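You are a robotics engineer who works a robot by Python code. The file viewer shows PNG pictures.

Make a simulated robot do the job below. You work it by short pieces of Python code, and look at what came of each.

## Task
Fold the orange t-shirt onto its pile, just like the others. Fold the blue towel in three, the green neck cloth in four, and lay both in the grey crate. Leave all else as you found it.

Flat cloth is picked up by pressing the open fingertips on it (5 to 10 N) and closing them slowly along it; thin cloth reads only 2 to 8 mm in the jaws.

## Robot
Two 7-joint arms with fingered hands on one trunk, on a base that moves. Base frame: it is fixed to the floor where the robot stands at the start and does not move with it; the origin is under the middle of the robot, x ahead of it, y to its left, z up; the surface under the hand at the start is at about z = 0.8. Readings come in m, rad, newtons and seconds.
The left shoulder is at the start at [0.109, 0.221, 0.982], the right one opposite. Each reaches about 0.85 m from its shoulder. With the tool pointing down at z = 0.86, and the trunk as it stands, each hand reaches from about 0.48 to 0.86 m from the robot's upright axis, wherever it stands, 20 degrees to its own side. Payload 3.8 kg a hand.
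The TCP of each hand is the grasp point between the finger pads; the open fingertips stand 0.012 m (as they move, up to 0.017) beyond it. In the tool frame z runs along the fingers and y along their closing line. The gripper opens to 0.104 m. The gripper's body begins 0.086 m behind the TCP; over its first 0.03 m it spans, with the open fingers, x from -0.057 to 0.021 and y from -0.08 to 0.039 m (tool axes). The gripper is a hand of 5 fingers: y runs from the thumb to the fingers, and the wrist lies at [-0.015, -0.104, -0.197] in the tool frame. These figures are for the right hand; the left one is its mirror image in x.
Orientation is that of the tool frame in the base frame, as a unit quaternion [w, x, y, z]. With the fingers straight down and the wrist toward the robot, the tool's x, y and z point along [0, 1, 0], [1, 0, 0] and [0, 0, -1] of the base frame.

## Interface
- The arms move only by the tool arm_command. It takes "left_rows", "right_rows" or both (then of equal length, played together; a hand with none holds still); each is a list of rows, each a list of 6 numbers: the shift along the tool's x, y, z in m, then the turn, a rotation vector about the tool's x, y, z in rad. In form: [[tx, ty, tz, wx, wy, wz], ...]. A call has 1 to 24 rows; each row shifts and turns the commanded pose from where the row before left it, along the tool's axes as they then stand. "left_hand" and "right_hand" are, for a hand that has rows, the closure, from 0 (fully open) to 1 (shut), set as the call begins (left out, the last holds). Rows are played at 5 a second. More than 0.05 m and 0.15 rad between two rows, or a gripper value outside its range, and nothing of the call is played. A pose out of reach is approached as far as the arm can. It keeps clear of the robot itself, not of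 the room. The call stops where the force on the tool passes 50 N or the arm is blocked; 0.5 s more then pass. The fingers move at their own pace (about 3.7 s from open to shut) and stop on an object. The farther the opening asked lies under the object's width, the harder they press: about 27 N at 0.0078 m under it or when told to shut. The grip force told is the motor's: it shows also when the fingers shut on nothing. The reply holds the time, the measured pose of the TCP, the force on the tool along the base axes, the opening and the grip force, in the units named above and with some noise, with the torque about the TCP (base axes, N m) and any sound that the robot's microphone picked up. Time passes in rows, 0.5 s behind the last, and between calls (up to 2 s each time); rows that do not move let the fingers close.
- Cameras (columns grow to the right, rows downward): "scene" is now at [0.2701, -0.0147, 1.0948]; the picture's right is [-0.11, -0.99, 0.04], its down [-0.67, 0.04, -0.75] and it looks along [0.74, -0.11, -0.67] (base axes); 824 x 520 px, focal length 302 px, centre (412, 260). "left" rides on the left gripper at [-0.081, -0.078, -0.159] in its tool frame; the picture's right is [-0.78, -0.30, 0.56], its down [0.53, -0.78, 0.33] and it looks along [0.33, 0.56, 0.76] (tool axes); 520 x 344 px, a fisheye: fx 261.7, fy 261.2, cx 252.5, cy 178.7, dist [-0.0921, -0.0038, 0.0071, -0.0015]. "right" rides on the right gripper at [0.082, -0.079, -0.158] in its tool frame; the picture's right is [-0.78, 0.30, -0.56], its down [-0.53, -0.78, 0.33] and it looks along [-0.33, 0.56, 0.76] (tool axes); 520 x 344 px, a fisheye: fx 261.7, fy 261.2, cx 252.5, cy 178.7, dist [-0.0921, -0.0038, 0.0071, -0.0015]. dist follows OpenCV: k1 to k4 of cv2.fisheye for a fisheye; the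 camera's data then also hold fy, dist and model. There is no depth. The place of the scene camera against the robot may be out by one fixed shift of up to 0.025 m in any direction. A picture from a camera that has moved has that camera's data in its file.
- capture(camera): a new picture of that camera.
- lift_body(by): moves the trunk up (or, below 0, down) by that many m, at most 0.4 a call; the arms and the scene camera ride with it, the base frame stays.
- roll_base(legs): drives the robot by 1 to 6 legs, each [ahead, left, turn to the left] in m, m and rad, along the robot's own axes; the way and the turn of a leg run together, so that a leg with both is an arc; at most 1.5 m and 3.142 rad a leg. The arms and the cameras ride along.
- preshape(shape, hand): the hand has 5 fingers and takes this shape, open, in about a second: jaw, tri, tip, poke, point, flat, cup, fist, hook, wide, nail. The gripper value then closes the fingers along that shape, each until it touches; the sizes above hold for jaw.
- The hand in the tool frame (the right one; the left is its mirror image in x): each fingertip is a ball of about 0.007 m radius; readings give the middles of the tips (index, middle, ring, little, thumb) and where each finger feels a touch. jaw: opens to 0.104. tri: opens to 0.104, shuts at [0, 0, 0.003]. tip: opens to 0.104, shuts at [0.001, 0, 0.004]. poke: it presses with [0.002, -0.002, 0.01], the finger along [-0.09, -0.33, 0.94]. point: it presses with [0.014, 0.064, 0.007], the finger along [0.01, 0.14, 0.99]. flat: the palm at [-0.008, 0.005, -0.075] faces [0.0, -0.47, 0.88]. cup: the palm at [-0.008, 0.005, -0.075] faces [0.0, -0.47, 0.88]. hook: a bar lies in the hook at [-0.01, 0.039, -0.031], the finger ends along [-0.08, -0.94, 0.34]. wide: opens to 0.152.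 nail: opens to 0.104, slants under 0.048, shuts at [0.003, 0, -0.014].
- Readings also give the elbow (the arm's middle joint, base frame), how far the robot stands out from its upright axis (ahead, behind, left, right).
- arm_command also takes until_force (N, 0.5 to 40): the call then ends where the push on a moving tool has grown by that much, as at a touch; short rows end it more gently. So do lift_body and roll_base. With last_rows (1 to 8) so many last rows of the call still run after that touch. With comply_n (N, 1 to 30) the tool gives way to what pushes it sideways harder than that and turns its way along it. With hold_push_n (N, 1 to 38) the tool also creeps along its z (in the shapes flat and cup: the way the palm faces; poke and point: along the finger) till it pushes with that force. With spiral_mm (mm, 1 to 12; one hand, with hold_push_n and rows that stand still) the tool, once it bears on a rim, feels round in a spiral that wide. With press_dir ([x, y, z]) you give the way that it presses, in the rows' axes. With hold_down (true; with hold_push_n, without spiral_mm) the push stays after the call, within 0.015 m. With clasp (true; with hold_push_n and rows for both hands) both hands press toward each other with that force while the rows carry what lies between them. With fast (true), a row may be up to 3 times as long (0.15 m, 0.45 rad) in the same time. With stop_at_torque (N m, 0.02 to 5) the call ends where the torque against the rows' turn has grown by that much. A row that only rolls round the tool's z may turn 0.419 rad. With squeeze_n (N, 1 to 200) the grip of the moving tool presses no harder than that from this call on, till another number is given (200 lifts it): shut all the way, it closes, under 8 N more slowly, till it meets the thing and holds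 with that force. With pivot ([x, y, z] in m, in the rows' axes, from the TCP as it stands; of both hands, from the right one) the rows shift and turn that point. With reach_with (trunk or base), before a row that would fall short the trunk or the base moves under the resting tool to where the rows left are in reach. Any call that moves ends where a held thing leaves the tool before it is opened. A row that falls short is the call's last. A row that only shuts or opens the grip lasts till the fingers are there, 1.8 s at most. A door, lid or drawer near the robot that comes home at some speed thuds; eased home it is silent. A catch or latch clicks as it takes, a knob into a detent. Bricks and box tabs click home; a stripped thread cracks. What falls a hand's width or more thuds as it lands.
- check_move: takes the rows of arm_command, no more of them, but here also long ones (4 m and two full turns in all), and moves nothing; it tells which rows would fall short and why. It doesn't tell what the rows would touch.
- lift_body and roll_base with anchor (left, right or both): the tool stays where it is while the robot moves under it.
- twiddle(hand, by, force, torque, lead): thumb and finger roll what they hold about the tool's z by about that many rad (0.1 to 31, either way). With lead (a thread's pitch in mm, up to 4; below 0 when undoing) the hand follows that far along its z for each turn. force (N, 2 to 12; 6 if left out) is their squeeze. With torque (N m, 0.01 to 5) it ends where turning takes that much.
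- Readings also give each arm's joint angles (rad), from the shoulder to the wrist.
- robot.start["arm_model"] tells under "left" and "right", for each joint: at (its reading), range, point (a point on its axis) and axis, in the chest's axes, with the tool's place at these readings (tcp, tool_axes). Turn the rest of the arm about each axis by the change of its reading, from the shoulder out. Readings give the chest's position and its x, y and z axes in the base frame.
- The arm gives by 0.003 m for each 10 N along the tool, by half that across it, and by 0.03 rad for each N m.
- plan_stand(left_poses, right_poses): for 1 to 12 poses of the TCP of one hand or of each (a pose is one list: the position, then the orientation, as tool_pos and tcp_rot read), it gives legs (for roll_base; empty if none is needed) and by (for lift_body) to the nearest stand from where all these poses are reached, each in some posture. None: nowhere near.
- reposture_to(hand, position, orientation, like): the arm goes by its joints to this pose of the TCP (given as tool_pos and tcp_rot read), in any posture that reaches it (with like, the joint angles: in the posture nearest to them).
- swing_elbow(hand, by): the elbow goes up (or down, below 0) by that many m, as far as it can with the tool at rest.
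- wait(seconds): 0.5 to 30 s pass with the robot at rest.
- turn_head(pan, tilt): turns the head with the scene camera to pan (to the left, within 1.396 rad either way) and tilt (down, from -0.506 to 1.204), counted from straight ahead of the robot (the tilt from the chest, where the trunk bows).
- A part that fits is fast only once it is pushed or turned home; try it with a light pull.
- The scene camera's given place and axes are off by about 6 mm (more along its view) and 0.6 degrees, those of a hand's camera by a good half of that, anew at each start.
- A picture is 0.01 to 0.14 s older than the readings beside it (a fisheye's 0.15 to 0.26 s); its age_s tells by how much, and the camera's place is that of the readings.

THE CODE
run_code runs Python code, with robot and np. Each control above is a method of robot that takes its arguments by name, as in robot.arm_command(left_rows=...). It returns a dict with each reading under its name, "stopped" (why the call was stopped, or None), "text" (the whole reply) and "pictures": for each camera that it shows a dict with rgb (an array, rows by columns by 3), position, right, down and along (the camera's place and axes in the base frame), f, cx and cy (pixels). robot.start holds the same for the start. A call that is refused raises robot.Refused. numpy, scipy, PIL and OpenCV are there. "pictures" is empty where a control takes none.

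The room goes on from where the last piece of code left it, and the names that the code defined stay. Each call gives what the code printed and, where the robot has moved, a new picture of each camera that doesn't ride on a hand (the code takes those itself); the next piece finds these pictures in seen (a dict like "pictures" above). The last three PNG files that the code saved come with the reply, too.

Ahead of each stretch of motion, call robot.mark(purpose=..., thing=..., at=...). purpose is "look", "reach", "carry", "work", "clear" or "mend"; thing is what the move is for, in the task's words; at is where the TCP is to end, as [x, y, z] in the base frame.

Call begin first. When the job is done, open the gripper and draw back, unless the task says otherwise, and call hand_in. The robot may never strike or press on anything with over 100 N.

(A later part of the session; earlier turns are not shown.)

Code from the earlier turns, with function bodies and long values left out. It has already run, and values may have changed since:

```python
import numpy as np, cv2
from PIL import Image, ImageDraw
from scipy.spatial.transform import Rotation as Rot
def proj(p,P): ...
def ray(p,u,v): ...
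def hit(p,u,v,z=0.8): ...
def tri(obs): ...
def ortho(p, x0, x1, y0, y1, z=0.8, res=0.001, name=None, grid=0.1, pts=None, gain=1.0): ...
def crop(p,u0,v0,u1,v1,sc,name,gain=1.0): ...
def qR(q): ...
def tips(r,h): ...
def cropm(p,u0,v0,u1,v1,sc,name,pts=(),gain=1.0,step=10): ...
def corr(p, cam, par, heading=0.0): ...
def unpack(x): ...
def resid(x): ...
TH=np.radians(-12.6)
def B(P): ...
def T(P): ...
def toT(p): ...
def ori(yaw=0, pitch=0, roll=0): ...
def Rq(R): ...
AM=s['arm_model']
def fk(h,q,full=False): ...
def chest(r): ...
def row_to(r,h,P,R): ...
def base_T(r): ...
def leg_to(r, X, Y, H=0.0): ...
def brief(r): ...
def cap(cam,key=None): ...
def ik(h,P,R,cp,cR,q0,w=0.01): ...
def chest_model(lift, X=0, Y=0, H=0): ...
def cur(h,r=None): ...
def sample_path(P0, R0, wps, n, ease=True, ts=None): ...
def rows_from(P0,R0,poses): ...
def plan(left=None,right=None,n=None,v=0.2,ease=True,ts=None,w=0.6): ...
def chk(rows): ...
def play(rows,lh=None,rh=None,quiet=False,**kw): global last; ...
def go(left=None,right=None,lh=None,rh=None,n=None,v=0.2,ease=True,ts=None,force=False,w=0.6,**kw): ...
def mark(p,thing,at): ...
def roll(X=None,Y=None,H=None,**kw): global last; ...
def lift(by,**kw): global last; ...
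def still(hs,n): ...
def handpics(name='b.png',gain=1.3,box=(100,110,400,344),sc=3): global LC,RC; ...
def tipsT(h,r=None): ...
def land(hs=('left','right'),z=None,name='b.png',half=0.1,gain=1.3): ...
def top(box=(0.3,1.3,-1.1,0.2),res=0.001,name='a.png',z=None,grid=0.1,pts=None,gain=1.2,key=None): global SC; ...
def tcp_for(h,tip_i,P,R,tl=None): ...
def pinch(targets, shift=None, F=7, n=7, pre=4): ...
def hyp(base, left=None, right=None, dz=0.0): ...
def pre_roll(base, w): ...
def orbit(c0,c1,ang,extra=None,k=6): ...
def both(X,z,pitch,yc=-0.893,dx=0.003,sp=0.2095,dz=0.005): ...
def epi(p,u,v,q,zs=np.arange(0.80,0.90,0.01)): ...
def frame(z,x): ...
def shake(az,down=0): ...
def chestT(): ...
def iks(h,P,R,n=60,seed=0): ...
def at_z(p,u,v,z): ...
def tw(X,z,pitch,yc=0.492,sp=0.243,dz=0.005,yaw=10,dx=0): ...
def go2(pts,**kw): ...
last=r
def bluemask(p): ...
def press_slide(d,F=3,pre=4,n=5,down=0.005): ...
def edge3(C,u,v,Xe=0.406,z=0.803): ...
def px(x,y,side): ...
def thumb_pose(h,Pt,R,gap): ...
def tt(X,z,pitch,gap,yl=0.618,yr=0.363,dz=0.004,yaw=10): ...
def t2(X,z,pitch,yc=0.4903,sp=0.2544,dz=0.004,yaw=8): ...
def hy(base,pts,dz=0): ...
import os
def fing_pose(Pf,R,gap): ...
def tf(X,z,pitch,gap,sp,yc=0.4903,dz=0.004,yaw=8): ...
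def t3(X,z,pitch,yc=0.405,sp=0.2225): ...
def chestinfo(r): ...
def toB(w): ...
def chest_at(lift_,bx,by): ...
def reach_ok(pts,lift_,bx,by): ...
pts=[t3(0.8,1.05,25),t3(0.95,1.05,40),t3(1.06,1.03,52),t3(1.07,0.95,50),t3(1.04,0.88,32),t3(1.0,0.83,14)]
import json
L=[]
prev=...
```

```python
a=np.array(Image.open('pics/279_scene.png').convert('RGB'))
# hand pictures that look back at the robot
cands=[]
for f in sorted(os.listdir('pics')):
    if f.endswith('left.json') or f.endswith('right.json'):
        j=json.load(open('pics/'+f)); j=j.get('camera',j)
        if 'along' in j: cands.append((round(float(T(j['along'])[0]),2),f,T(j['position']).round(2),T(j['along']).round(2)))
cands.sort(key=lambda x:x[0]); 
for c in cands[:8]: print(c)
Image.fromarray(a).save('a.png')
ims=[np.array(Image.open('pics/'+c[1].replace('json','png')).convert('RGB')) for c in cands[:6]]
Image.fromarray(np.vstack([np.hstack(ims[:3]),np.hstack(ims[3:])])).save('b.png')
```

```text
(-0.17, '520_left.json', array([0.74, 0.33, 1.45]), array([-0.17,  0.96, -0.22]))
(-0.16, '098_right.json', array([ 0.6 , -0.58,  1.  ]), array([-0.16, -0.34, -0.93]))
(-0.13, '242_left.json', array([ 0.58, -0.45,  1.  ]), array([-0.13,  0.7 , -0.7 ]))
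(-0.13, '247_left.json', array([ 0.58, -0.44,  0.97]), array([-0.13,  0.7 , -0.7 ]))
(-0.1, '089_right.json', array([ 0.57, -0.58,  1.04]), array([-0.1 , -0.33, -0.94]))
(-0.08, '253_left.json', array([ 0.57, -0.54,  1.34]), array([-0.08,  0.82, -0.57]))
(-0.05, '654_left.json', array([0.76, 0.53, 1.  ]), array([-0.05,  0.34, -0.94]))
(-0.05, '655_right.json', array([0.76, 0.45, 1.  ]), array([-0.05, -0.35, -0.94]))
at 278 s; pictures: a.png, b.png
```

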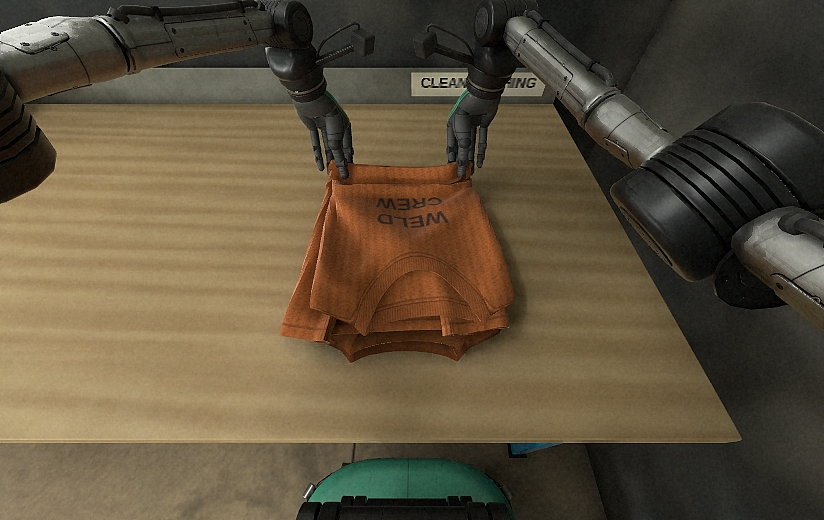

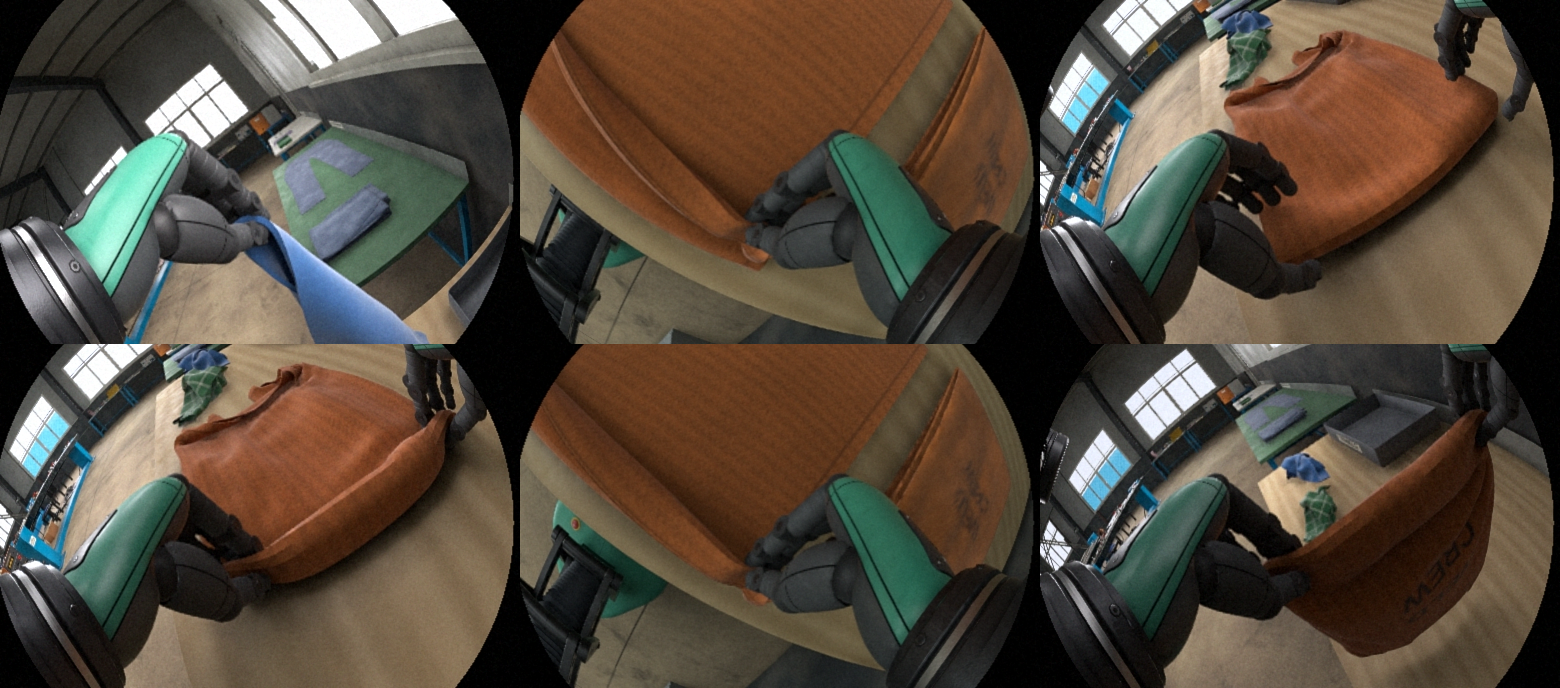

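```python
def t3(X,z,pitch,yc=0.42,sp=0.2235): return tw(X,z,pitch,yc,sp,0.005,8)
pts=[t3(0.8,1.05,25),t3(0.95,1.05,40),t3(1.06,1.03,52),t3(1.07,0.95,50),t3(1.04,0.88,32),t3(1.0,0.83,14)]
print([(float(a),float(b)) for a,b in reach_ok(pts,0.09,0.2193,0.4635)])
mark('carry','blue towel',[1.0,0.53,0.83])
go2([t3(0.712,0.86,-18,yc=0.49),t3(0.70,0.95,-2,yc=0.485),t3(0.74,1.04,18,yc=0.45)],v=0.15,quiet=True)
lift(-0.135,anchor='both')
for h in ('left','right'):
    P,R=cur(h); print(h,R.inv().apply(tipsT(h)-P)[[0,1,4]])
handpics(box=(0,60,420,344),sc=2.1,gain=1.3)
```

```text
[(0.0, 2.07), (0.0, 1.6), (0.0, 1.04), (0.0, 0.89), (0.0, 0.92), (0.0, 0.89), (0.0, 2.13), (0.0, 1.66), (0.0, 1.12), (0.0, 0.98), (0.0, 1.02), (0.0, 0.99)]
t 283.2 stopped: None base [ 0.2193  0.4635 -0.0051] chest [0.2453 0.4641 1.1011] bow 0.2 trunk [-0.175, 0.282]
  left [0.7401 0.5624 1.0404] F [ 0.5431 -0.5959 -0.2   ] gap 0.0 grip 27.2 q [0.993, 0.248, -0.391, 2.231, 0.278, -1.92, 0.457]
  right [0.7398 0.3383 1.0446] F [ 0.1401  0.7486 -0.3   ] gap 0.0 grip 26.9 q [1.054, 0.468, -0.415, 2.243, 0.497, -1.847, 0.583]
left [[-0.0059  0.0057  0.005 ]
 [ 0.0122  0.0033  0.0057]
 [-0.0023 -0.0111  0.0027]]
right [[ 0.0071  0.0062  0.0044]
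 [-0.0113  0.0058  0.0071]
 [ 0.0005 -0.0081  0.0042]]
at 283 s; pictures: scene, b.png
```

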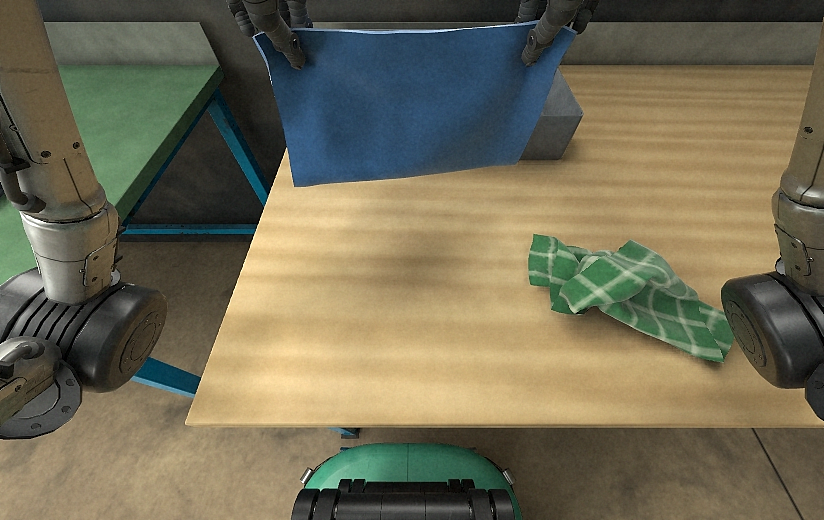

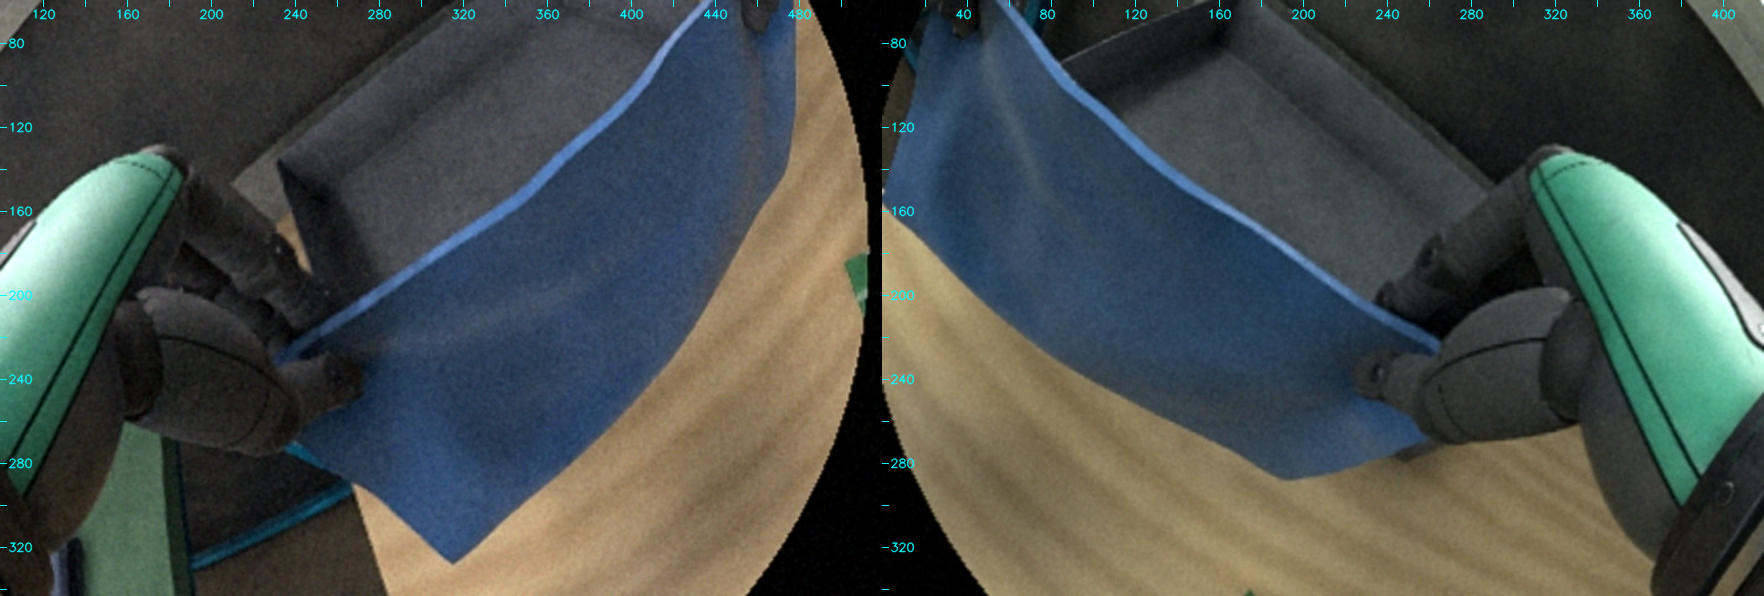

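```python
SC=cap('scene');LC=cap('left');RC=cap('right')
Image.fromarray(np.clip(np.hstack([LC['rgb'],RC['rgb']])*1.5,0,255).astype(np.uint8)).resize((1768,585)).save('b.png')
cropm(SC,220,0,620,220,4,'a.png',gain=1.4,step=20)
print(tri([(SC,295,186),(LC,315,327)]),tri([(SC,517,165),(RC,193,288)]),tri([(SC,517,165),(LC,474,143)]))
```

```text
(array([0.6895, 0.5966, 0.9071]), [array([-1.5, -0.1]), array([ 1.3, -0.9])]) (array([0.754 , 0.3007, 0.8867]), [array([0.8, 0. ]), array([-0.7, -0.5])]) (array([0.7388, 0.3075, 0.8997]), [array([ 0.7, -0.5]), array([-0.2,  0.8])])
at 284 s; pictures: b.png, a.png
```

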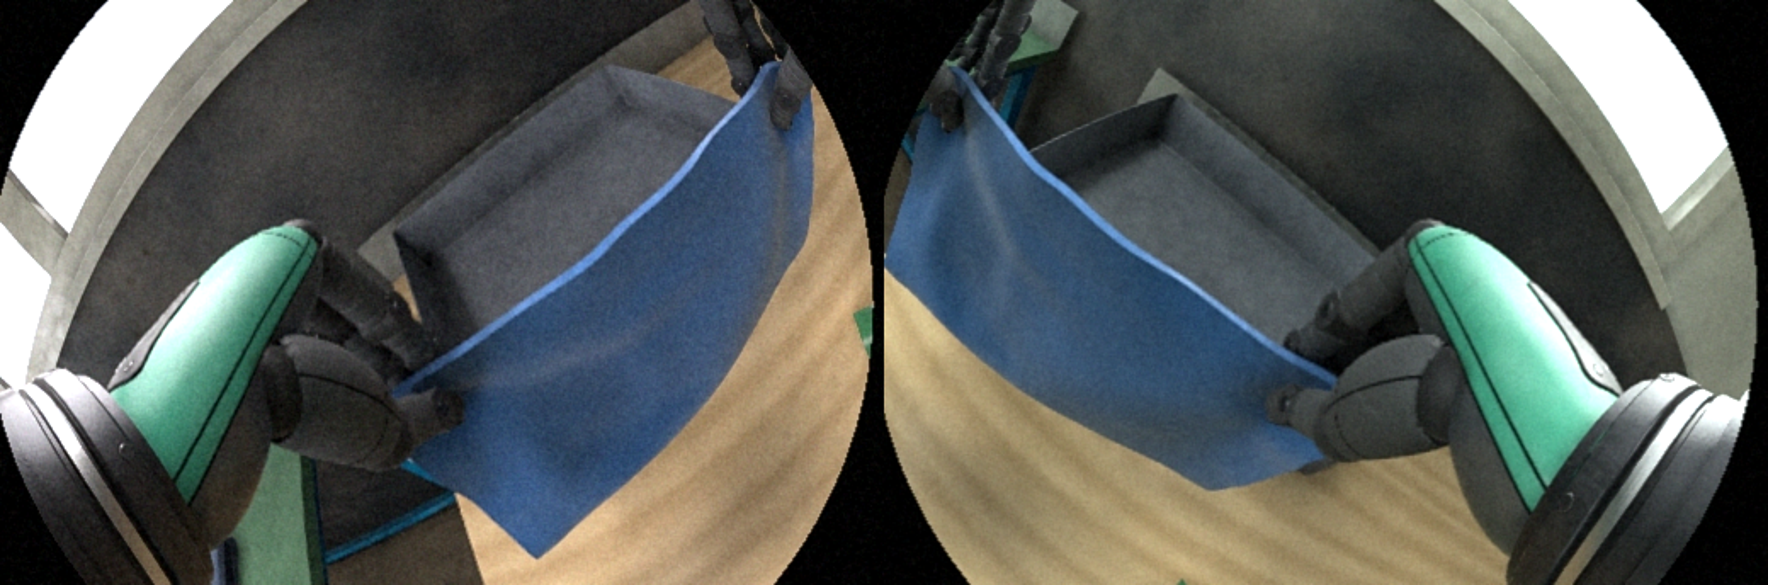

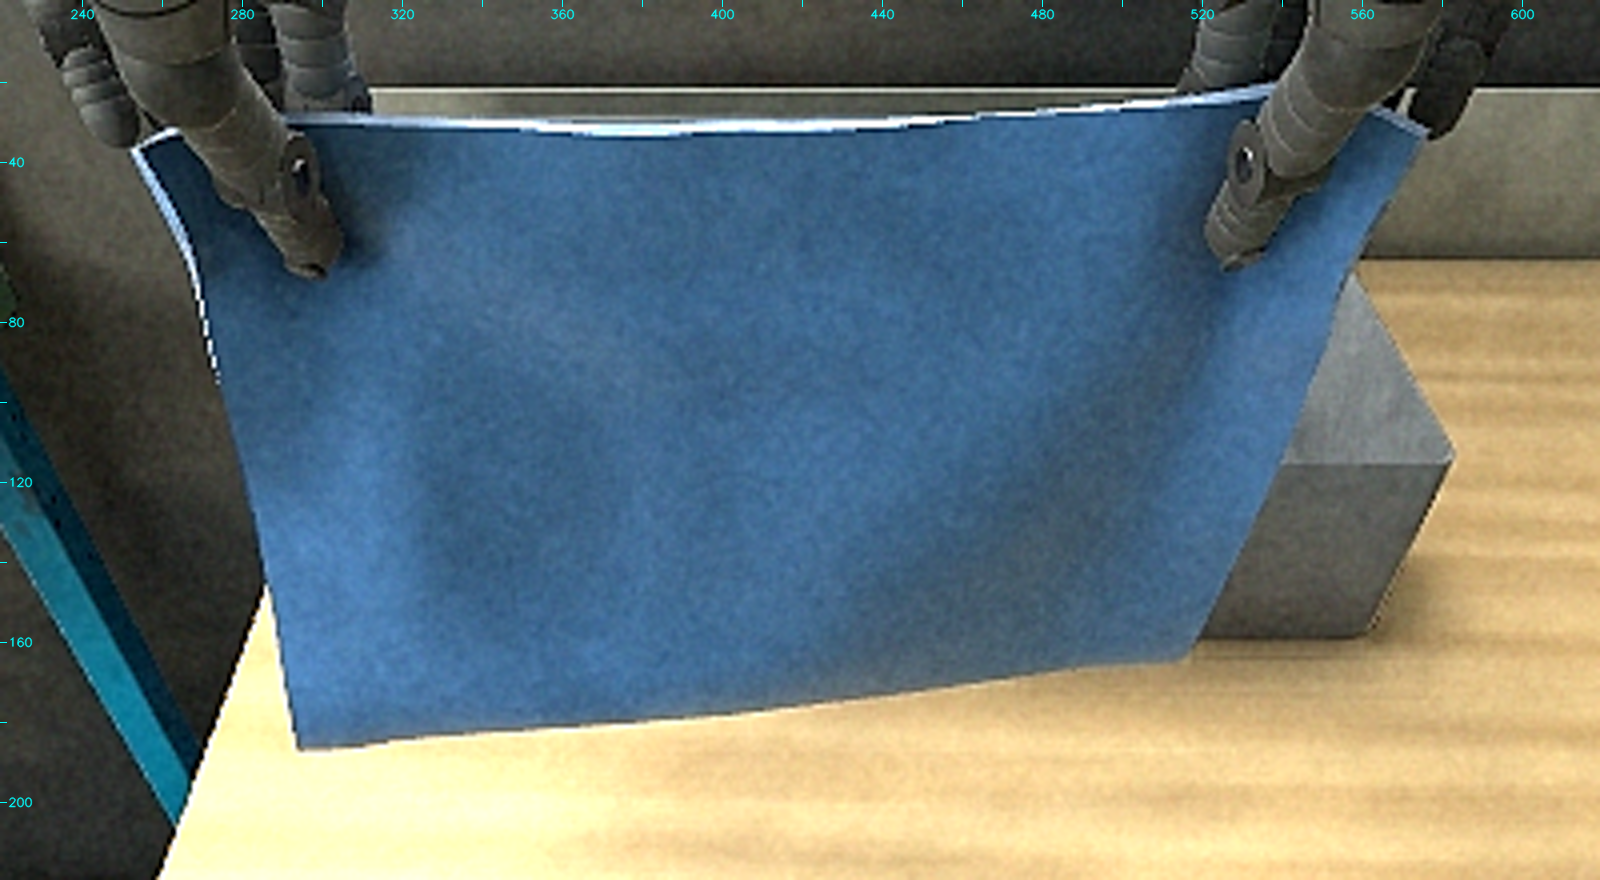

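```python
A=[t3(0.84,1.065,30,yc=0.43),t3(0.98,1.06,43),t3(1.08,1.025,52),t3(1.105,0.98,54)]
Bp=[t3(1.10,0.945,50),t3(1.06,0.895,34),t3(1.015,0.855,17),t3(0.982,0.832,5)]
print(hy(tuple(base_T(last)[:2])+(np.degrees(base_T(last)[2]),),A+Bp))
rows=plan([p[0] for p in A],[p[1] for p in A],v=0.16); print(len(rows['left']),chk(rows))
```

```text
every row is in reach
16 every row is in reach
at 284 s; pictures: scene
```

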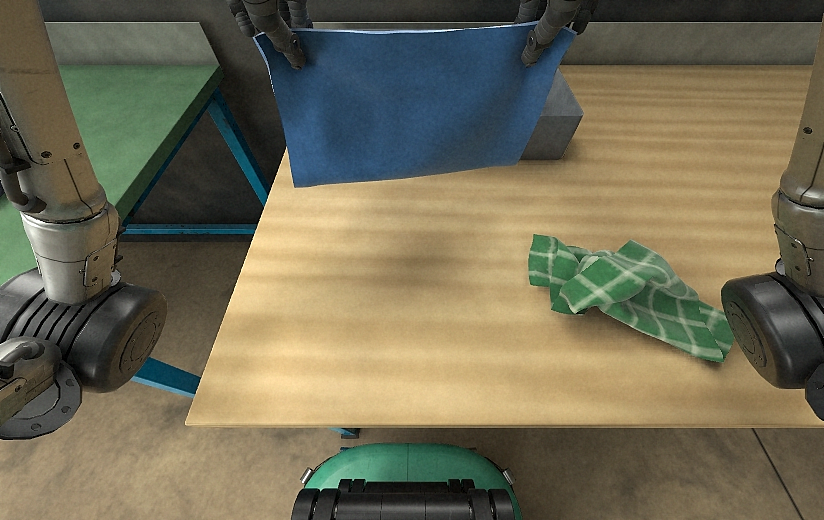

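```python
go2(A,v=0.16)
for h in ('left','right'):
    P,R=cur(h); print(h,R.inv().apply(tipsT(h)-P)[[0,1,4]])
SC=cap('scene');LC=cap('left');RC=cap('right')
Image.fromarray(np.clip(np.hstack([LC['rgb'],RC['rgb']])*1.5,0,255).astype(np.uint8)).resize((1768,585)).save('b.png')
cropm(SC,260,0,620,200,4,'a.png',gain=1.4,step=20)
```

```text
t 288.2 stopped: None base [ 0.2193  0.4634 -0.0051] chest [0.2461 0.4642 1.0993] bow 0.202 trunk [-0.175, 0.282]
  left [1.1057 0.5302 0.9793] F [ 0.2285 -0.5637  0.3   ] gap 0.0 grip 27.4 q [1.428, -0.094, -0.36, 0.436, -0.777, -0.106, 1.08]
  right [1.105  0.3091 0.9832] F [-0.1527  0.6831  0.2   ] gap 0.0 grip 26.6 q [1.368, 0.12, -0.496, 0.614, 0.218, -0.117, 0.284]
  > left joints allow a turn about the tool's z of: [0.349, 0.0]
  > right joints allow a turn about the tool's z of: [0.0, 0.0]
left [[-0.0072  0.0082  0.005 ]
 [ 0.0114  0.0051  0.0064]
 [-0.0012 -0.0098  0.003 ]]
right [[ 0.0071  0.0069  0.0048]
 [-0.0116  0.0059  0.0082]
 [ 0.0007 -0.008   0.0038]]
at 288 s; pictures: scene, b.png, a.png
```

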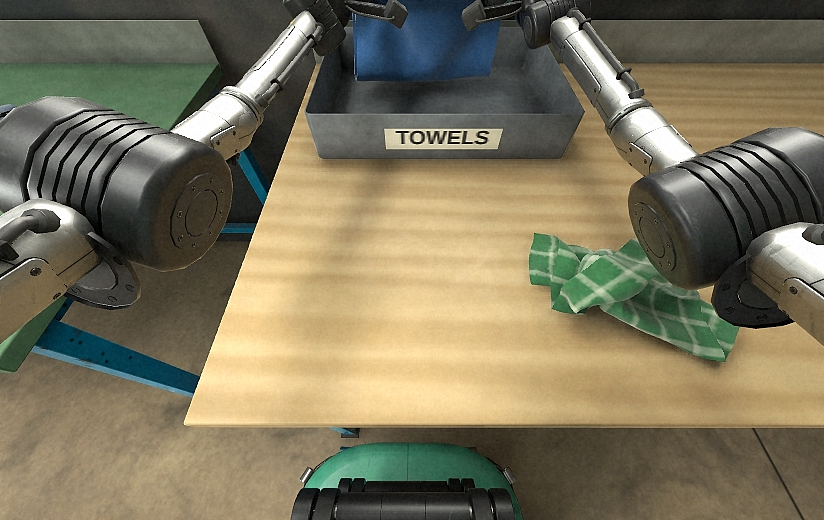

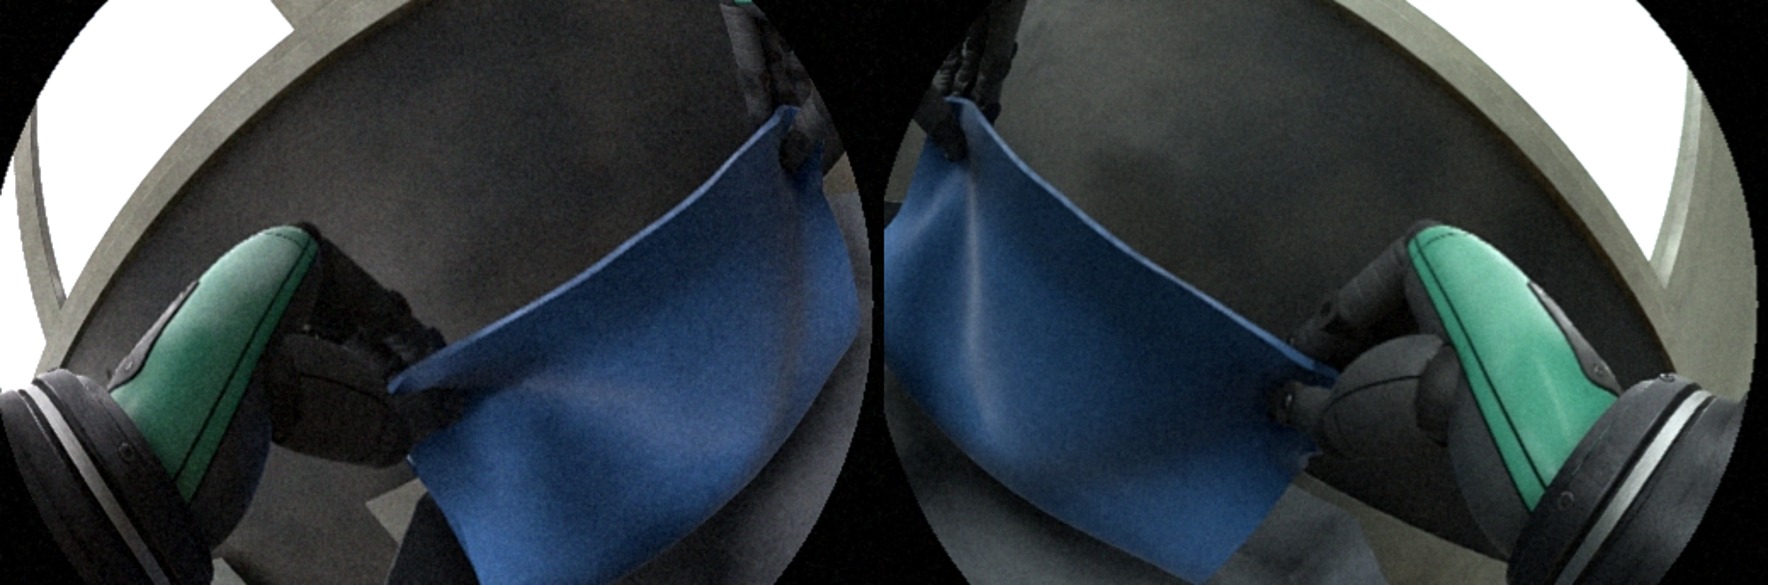

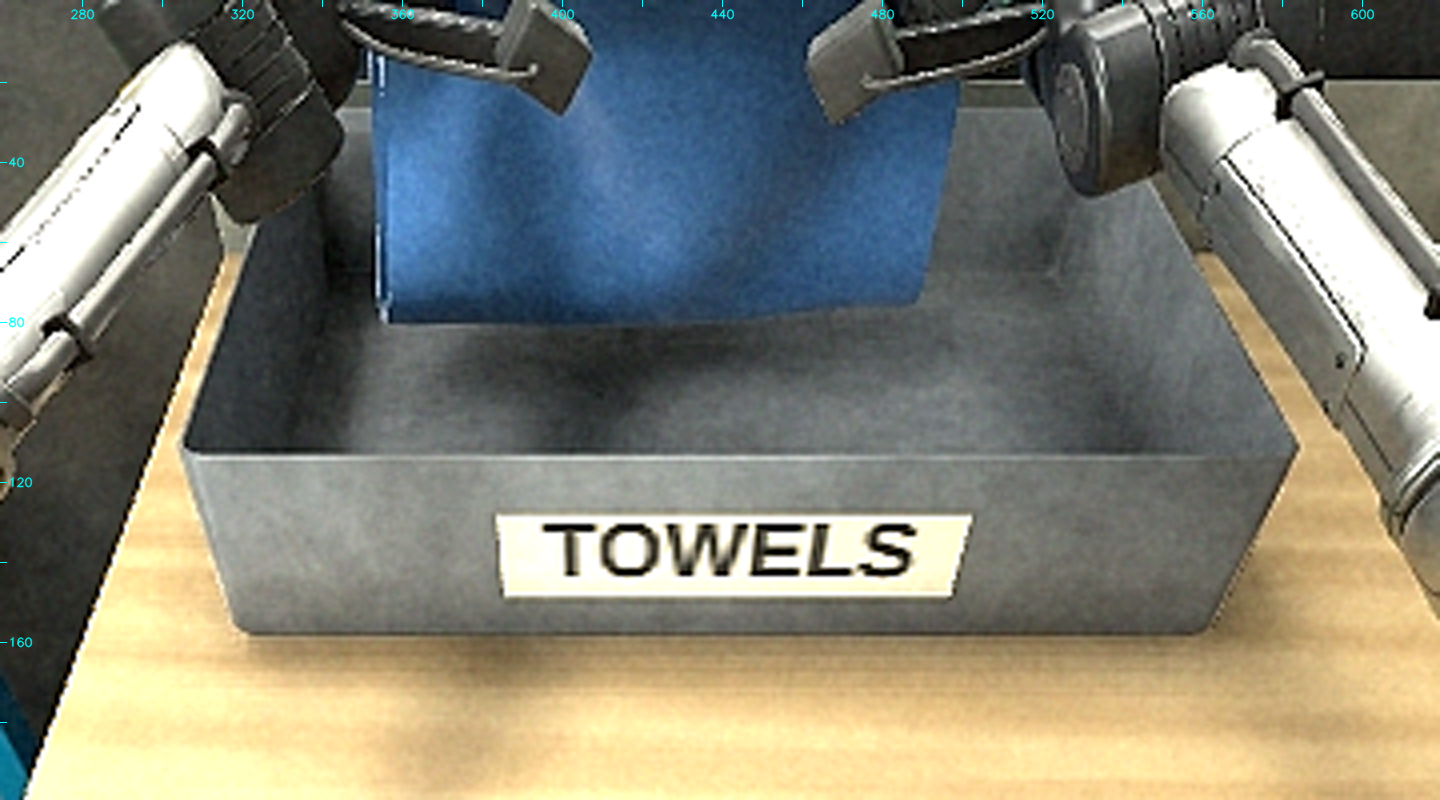

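```python
for z in (0.83,0.84): print(hit(SC,356,80,z),hit(SC,420,80,z),hit(SC,489,75,z))
print('floor back',hit(SC,430,67,0.806),'rim',hit(SC,430,113,0.887))
Bp=[t3(1.107,0.952,52),t3(1.085,0.925,43),t3(1.04,0.888,28),t3(1.0,0.856,13),t3(0.977,0.836,3)]
go2(Bp,v=0.1,w=0.5)
SC=cap('scene');LC=cap('left');RC=cap('right')
Image.fromarray(np.clip(np.hstack([LC['rgb'],RC['rgb']])*1.5,0,255).astype(np.uint8)).resize((1768,585)).save('b.png')
cropm(SC,260,0,620,200,4,'a.png',gain=1.4,step=20)
```

```text
[1.1059 0.574  0.83  ] [1.1056 0.4328 0.83  ] [1.1275 0.2776 0.83  ]
[1.085  0.5703 0.84  ] [1.0847 0.4333 0.84  ] [1.1059 0.2828 0.84  ]
floor back [1.2197 0.4059 0.806 ] rim [0.8794 0.4208 0.887 ]
t 293.1 stopped: None base [ 0.2193  0.4634 -0.0051] chest [0.2462 0.4643 1.0988] bow 0.203 trunk [-0.175, 0.282]
  left [0.9763 0.5311 0.8366] F [ 1.0528 -0.5844  0.3   ] gap 0.0 grip 27.4 q [1.388, 0.108, -0.838, 0.796, 0.564, -1.066, 0.382]
  right [0.9776 0.3085 0.8419] F [0.4225 0.4018 0.8   ] gap 0.0 grip 26.9 q [1.318, 0.25, -0.686, 0.897, 0.592, -1.101, 0.211]
  > left joints allow a turn about the tool's z of: [0.524, -0.698]
  > right joints allow a turn about the tool's z of: [1.047, -0.524]
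at 293 s; pictures: scene, b.png, a.png
```

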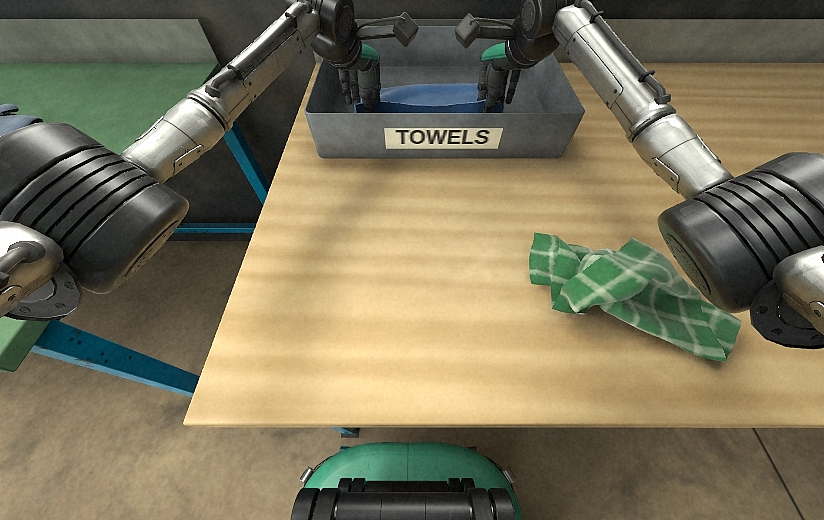

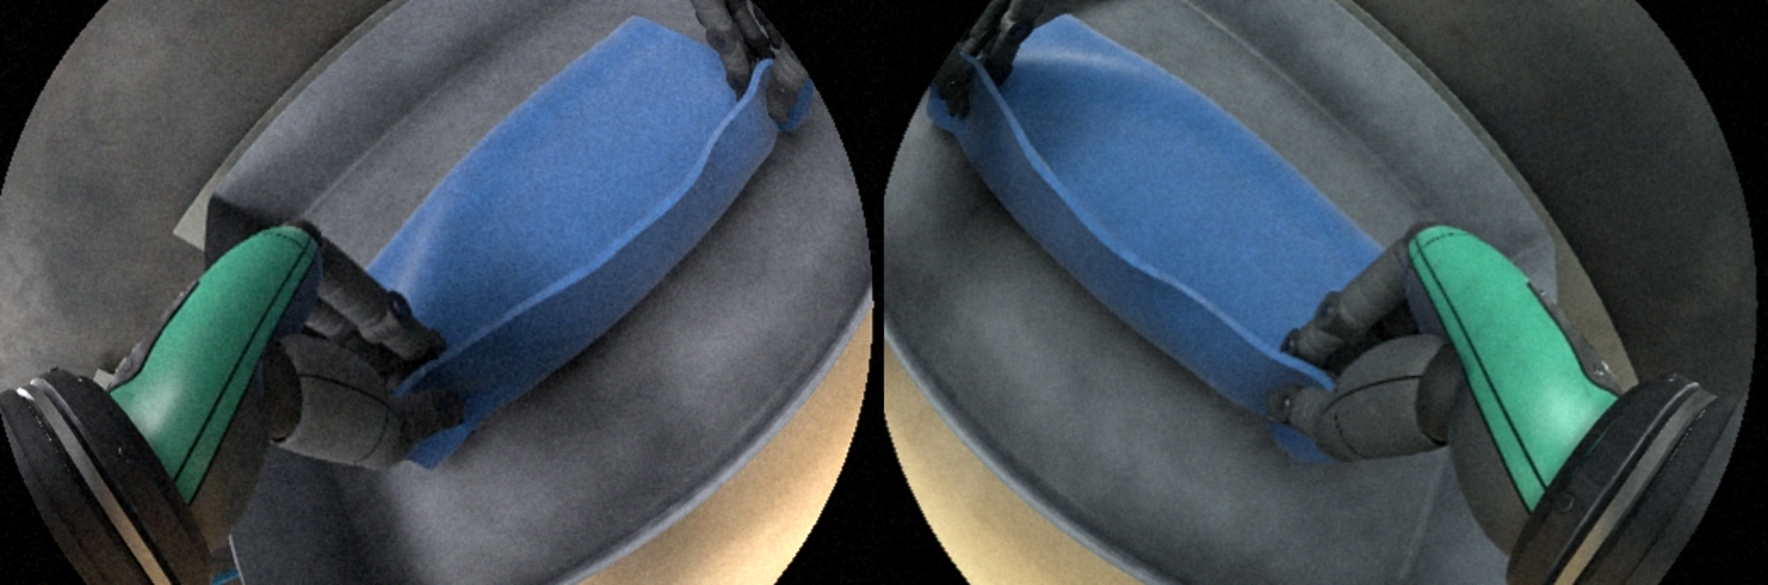

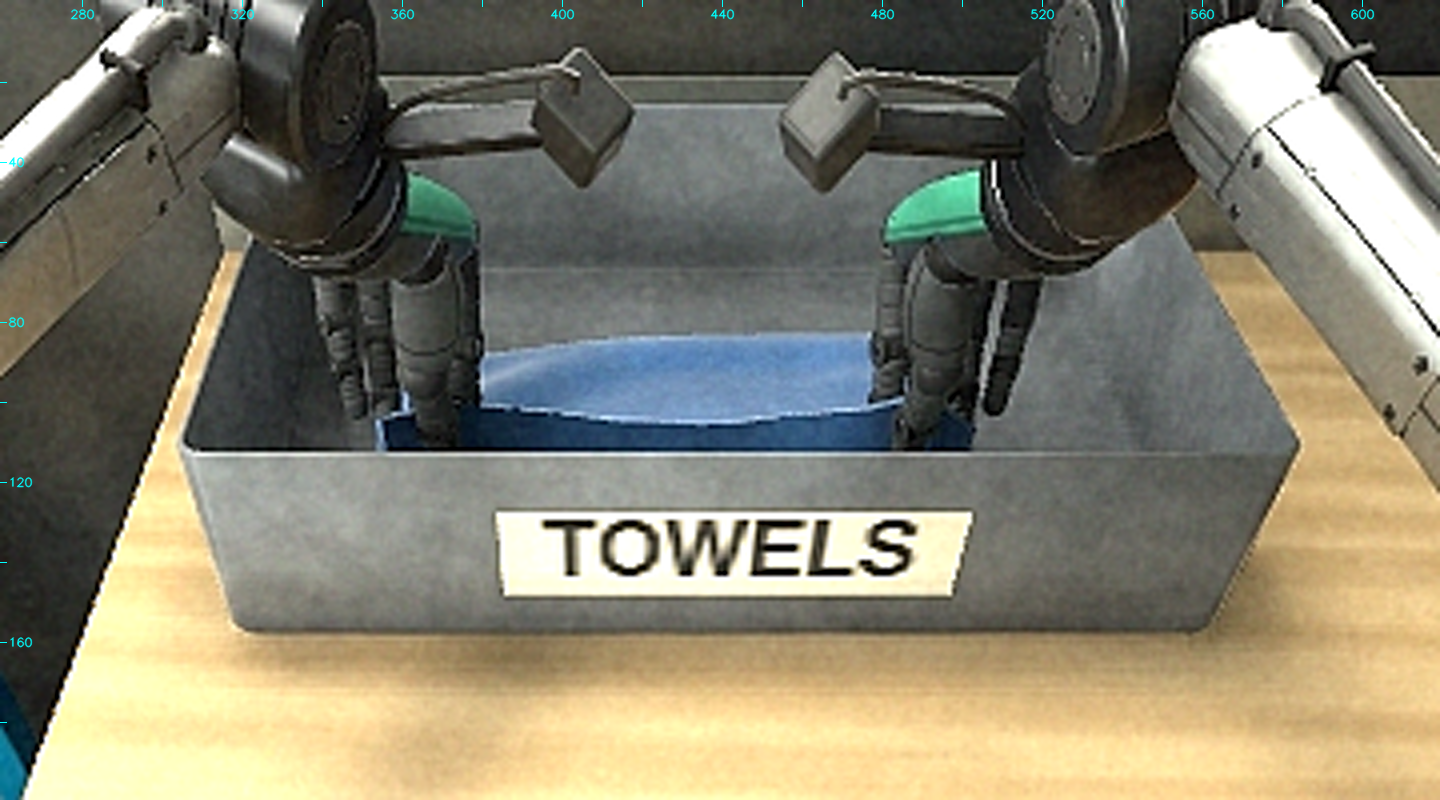

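```python
def both(box,z,res=0.0006,name='b.png',grid=0.05,gain=1.5):
    global LC,RC
    LC=cap('left');RC=cap('right');ims=[]
    for C,h in ((LC,'left'),(RC,'right')):
        ortho(C,*box,z=z,res=res,name='tmp.png',grid=grid,pts=tipsT(h),gain=gain); ims.append(np.array(Image.open('tmp.png')))
    os.remove('tmp.png'); Image.fromarray(np.hstack(ims)).save(name)
both((0.85,1.24,0.15,0.65),0.817)
handpics(name='a.png',box=(120,120,400,330),sc=3.1,gain=1.7)
```

```text
at 293 s; pictures: b.png, a.png
```

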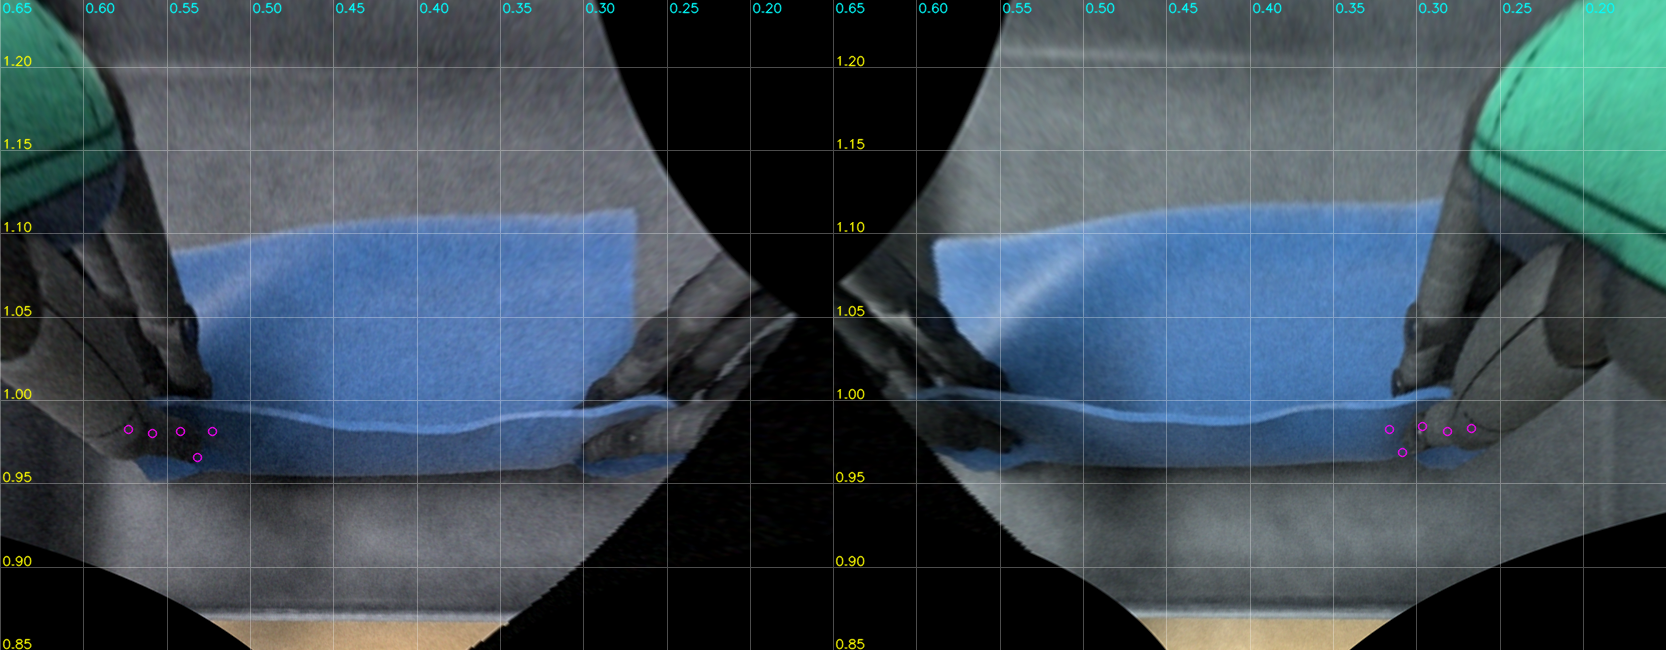

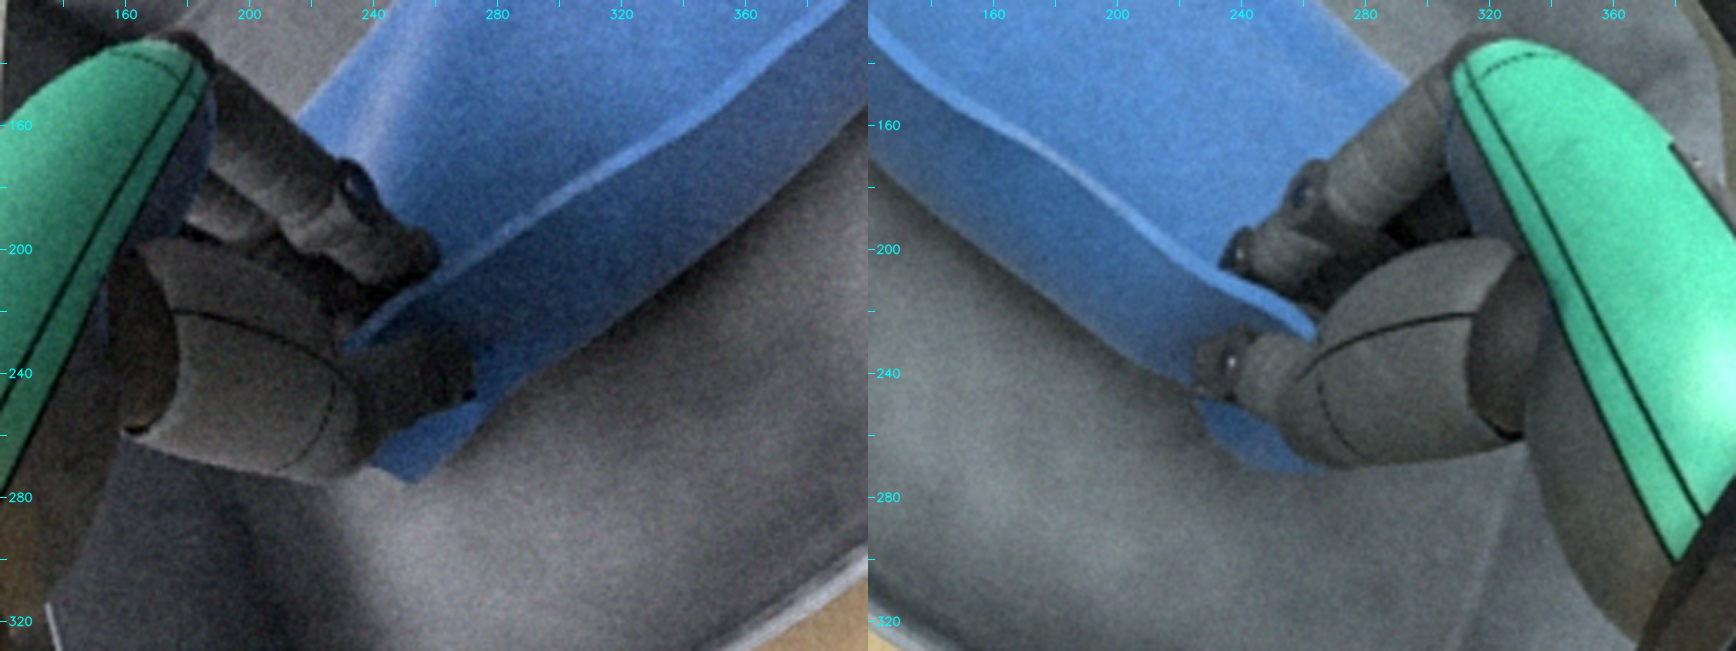

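```python
a=cropm(LC,390,0,500,100,8,None,gain=2.2,step=20);b=cropm(RC,15,0,125,100,8,None,gain=2.2,step=20)
Image.fromarray(np.hstack([a,b])).save('b.png')
print(tri([(SC,430,106),(LC,385,124)]))
```

```text
(array([0.96  , 0.4154, 0.8527]), [array([ 0.6, -0.4]), array([-0.8,  1.8])])
at 293 s; pictures: b.png
```

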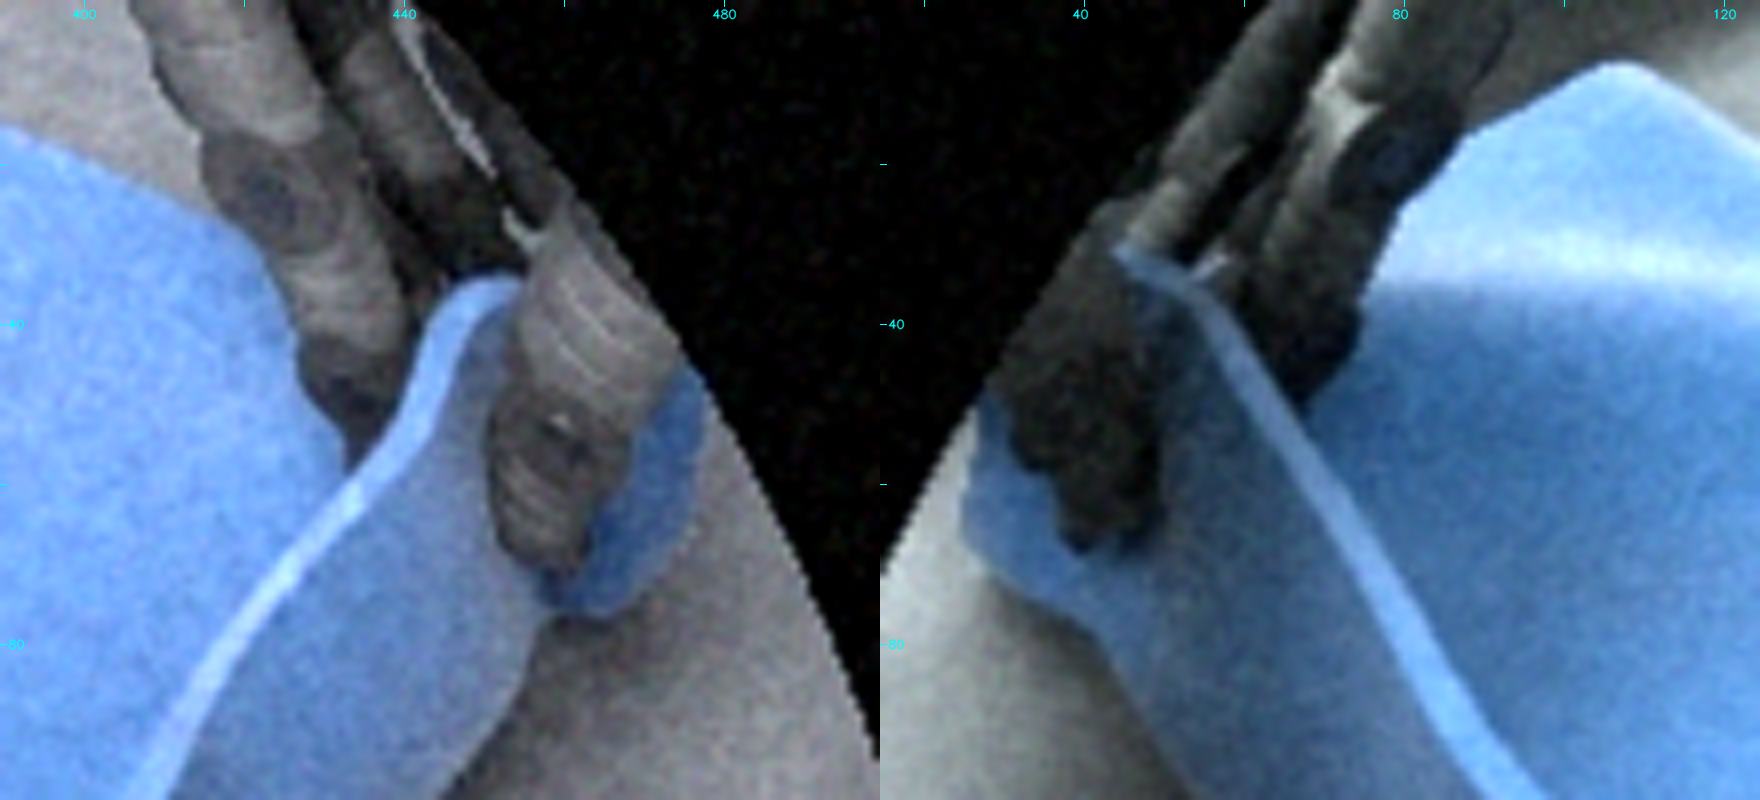

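```python
def t4(Xl,Xr,z,pitch,yc=0.42,sp=0.2245):
    a=tw(Xl,z,pitch,yc,sp,0.005,8)[0]; b=tw(Xr,z,pitch,yc,sp,0.005,8)[1]; return a,b
go2([t4(0.958,0.966,0.829,0)],v=0.04,quiet=True)
mark('clear','blue towel',[0.96,0.53,0.90])
g=0.046
rows=plan(*[[q[i] for q in [t4(0.956,0.960,0.832,0)]] for i in (0,1)],n=7,ease=False)
play(rows,lh=1-g/0.104,rh=1-g/0.104)
go2([t4(0.957,0.96,0.875,0)],v=0.06)
both((0.85,1.24,0.15,0.65),0.817)
handpics(name='a.png',box=(120,120,400,330),sc=3.1,gain=1.7)
```

```text
t 297.1 stopped: None base [ 0.2193  0.4635 -0.0051] chest [0.2461 0.4643 1.0988] bow 0.203 trunk [-0.175, 0.282]
  left [0.9561 0.5324 0.8309] F [ 0.7268 -0.0425  0.3   ] gap 0.0458 grip 0.1 q [1.354, 0.14, -0.838, 0.888, 0.569, -1.155, 0.41]
  right [0.9597 0.3073 0.8347] F [0.0758 0.1194 0.2   ] gap 0.035 grip 0.6 q [1.295, 0.267, -0.684, 0.949, 0.6, -1.18, 0.232]
  > left joints allow a turn about the tool's z of: [0.698, -0.698]
  > right joints allow a turn about the tool's z of: [1.047, -0.698]
t 298.5 stopped: None base [ 0.2193  0.4634 -0.0051] chest [0.246  0.4642 1.0992] bow 0.202 trunk [-0.175, 0.282]
  left [0.9565 0.5322 0.8749] F [ 0.7704 -0.2377  0.2   ] gap 0.0458 grip 0.1 q [1.428, 0.148, -0.848, 0.906, 0.614, -1.229, 0.401]
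  right [0.9606 0.3078 0.8805] F [0.1952 0.0436 0.    ] gap 0.0458 grip 0.1 q [1.353, 0.269, -0.665, 0.979, 0.609, -1.26, 0.232]
  > left joints allow a turn about the tool's z of: [0.698, -0.873]
  > right joints allow a turn about the tool's z of: [1.047, -0.698]
at 299 s; pictures: scene, b.png, a.png
```

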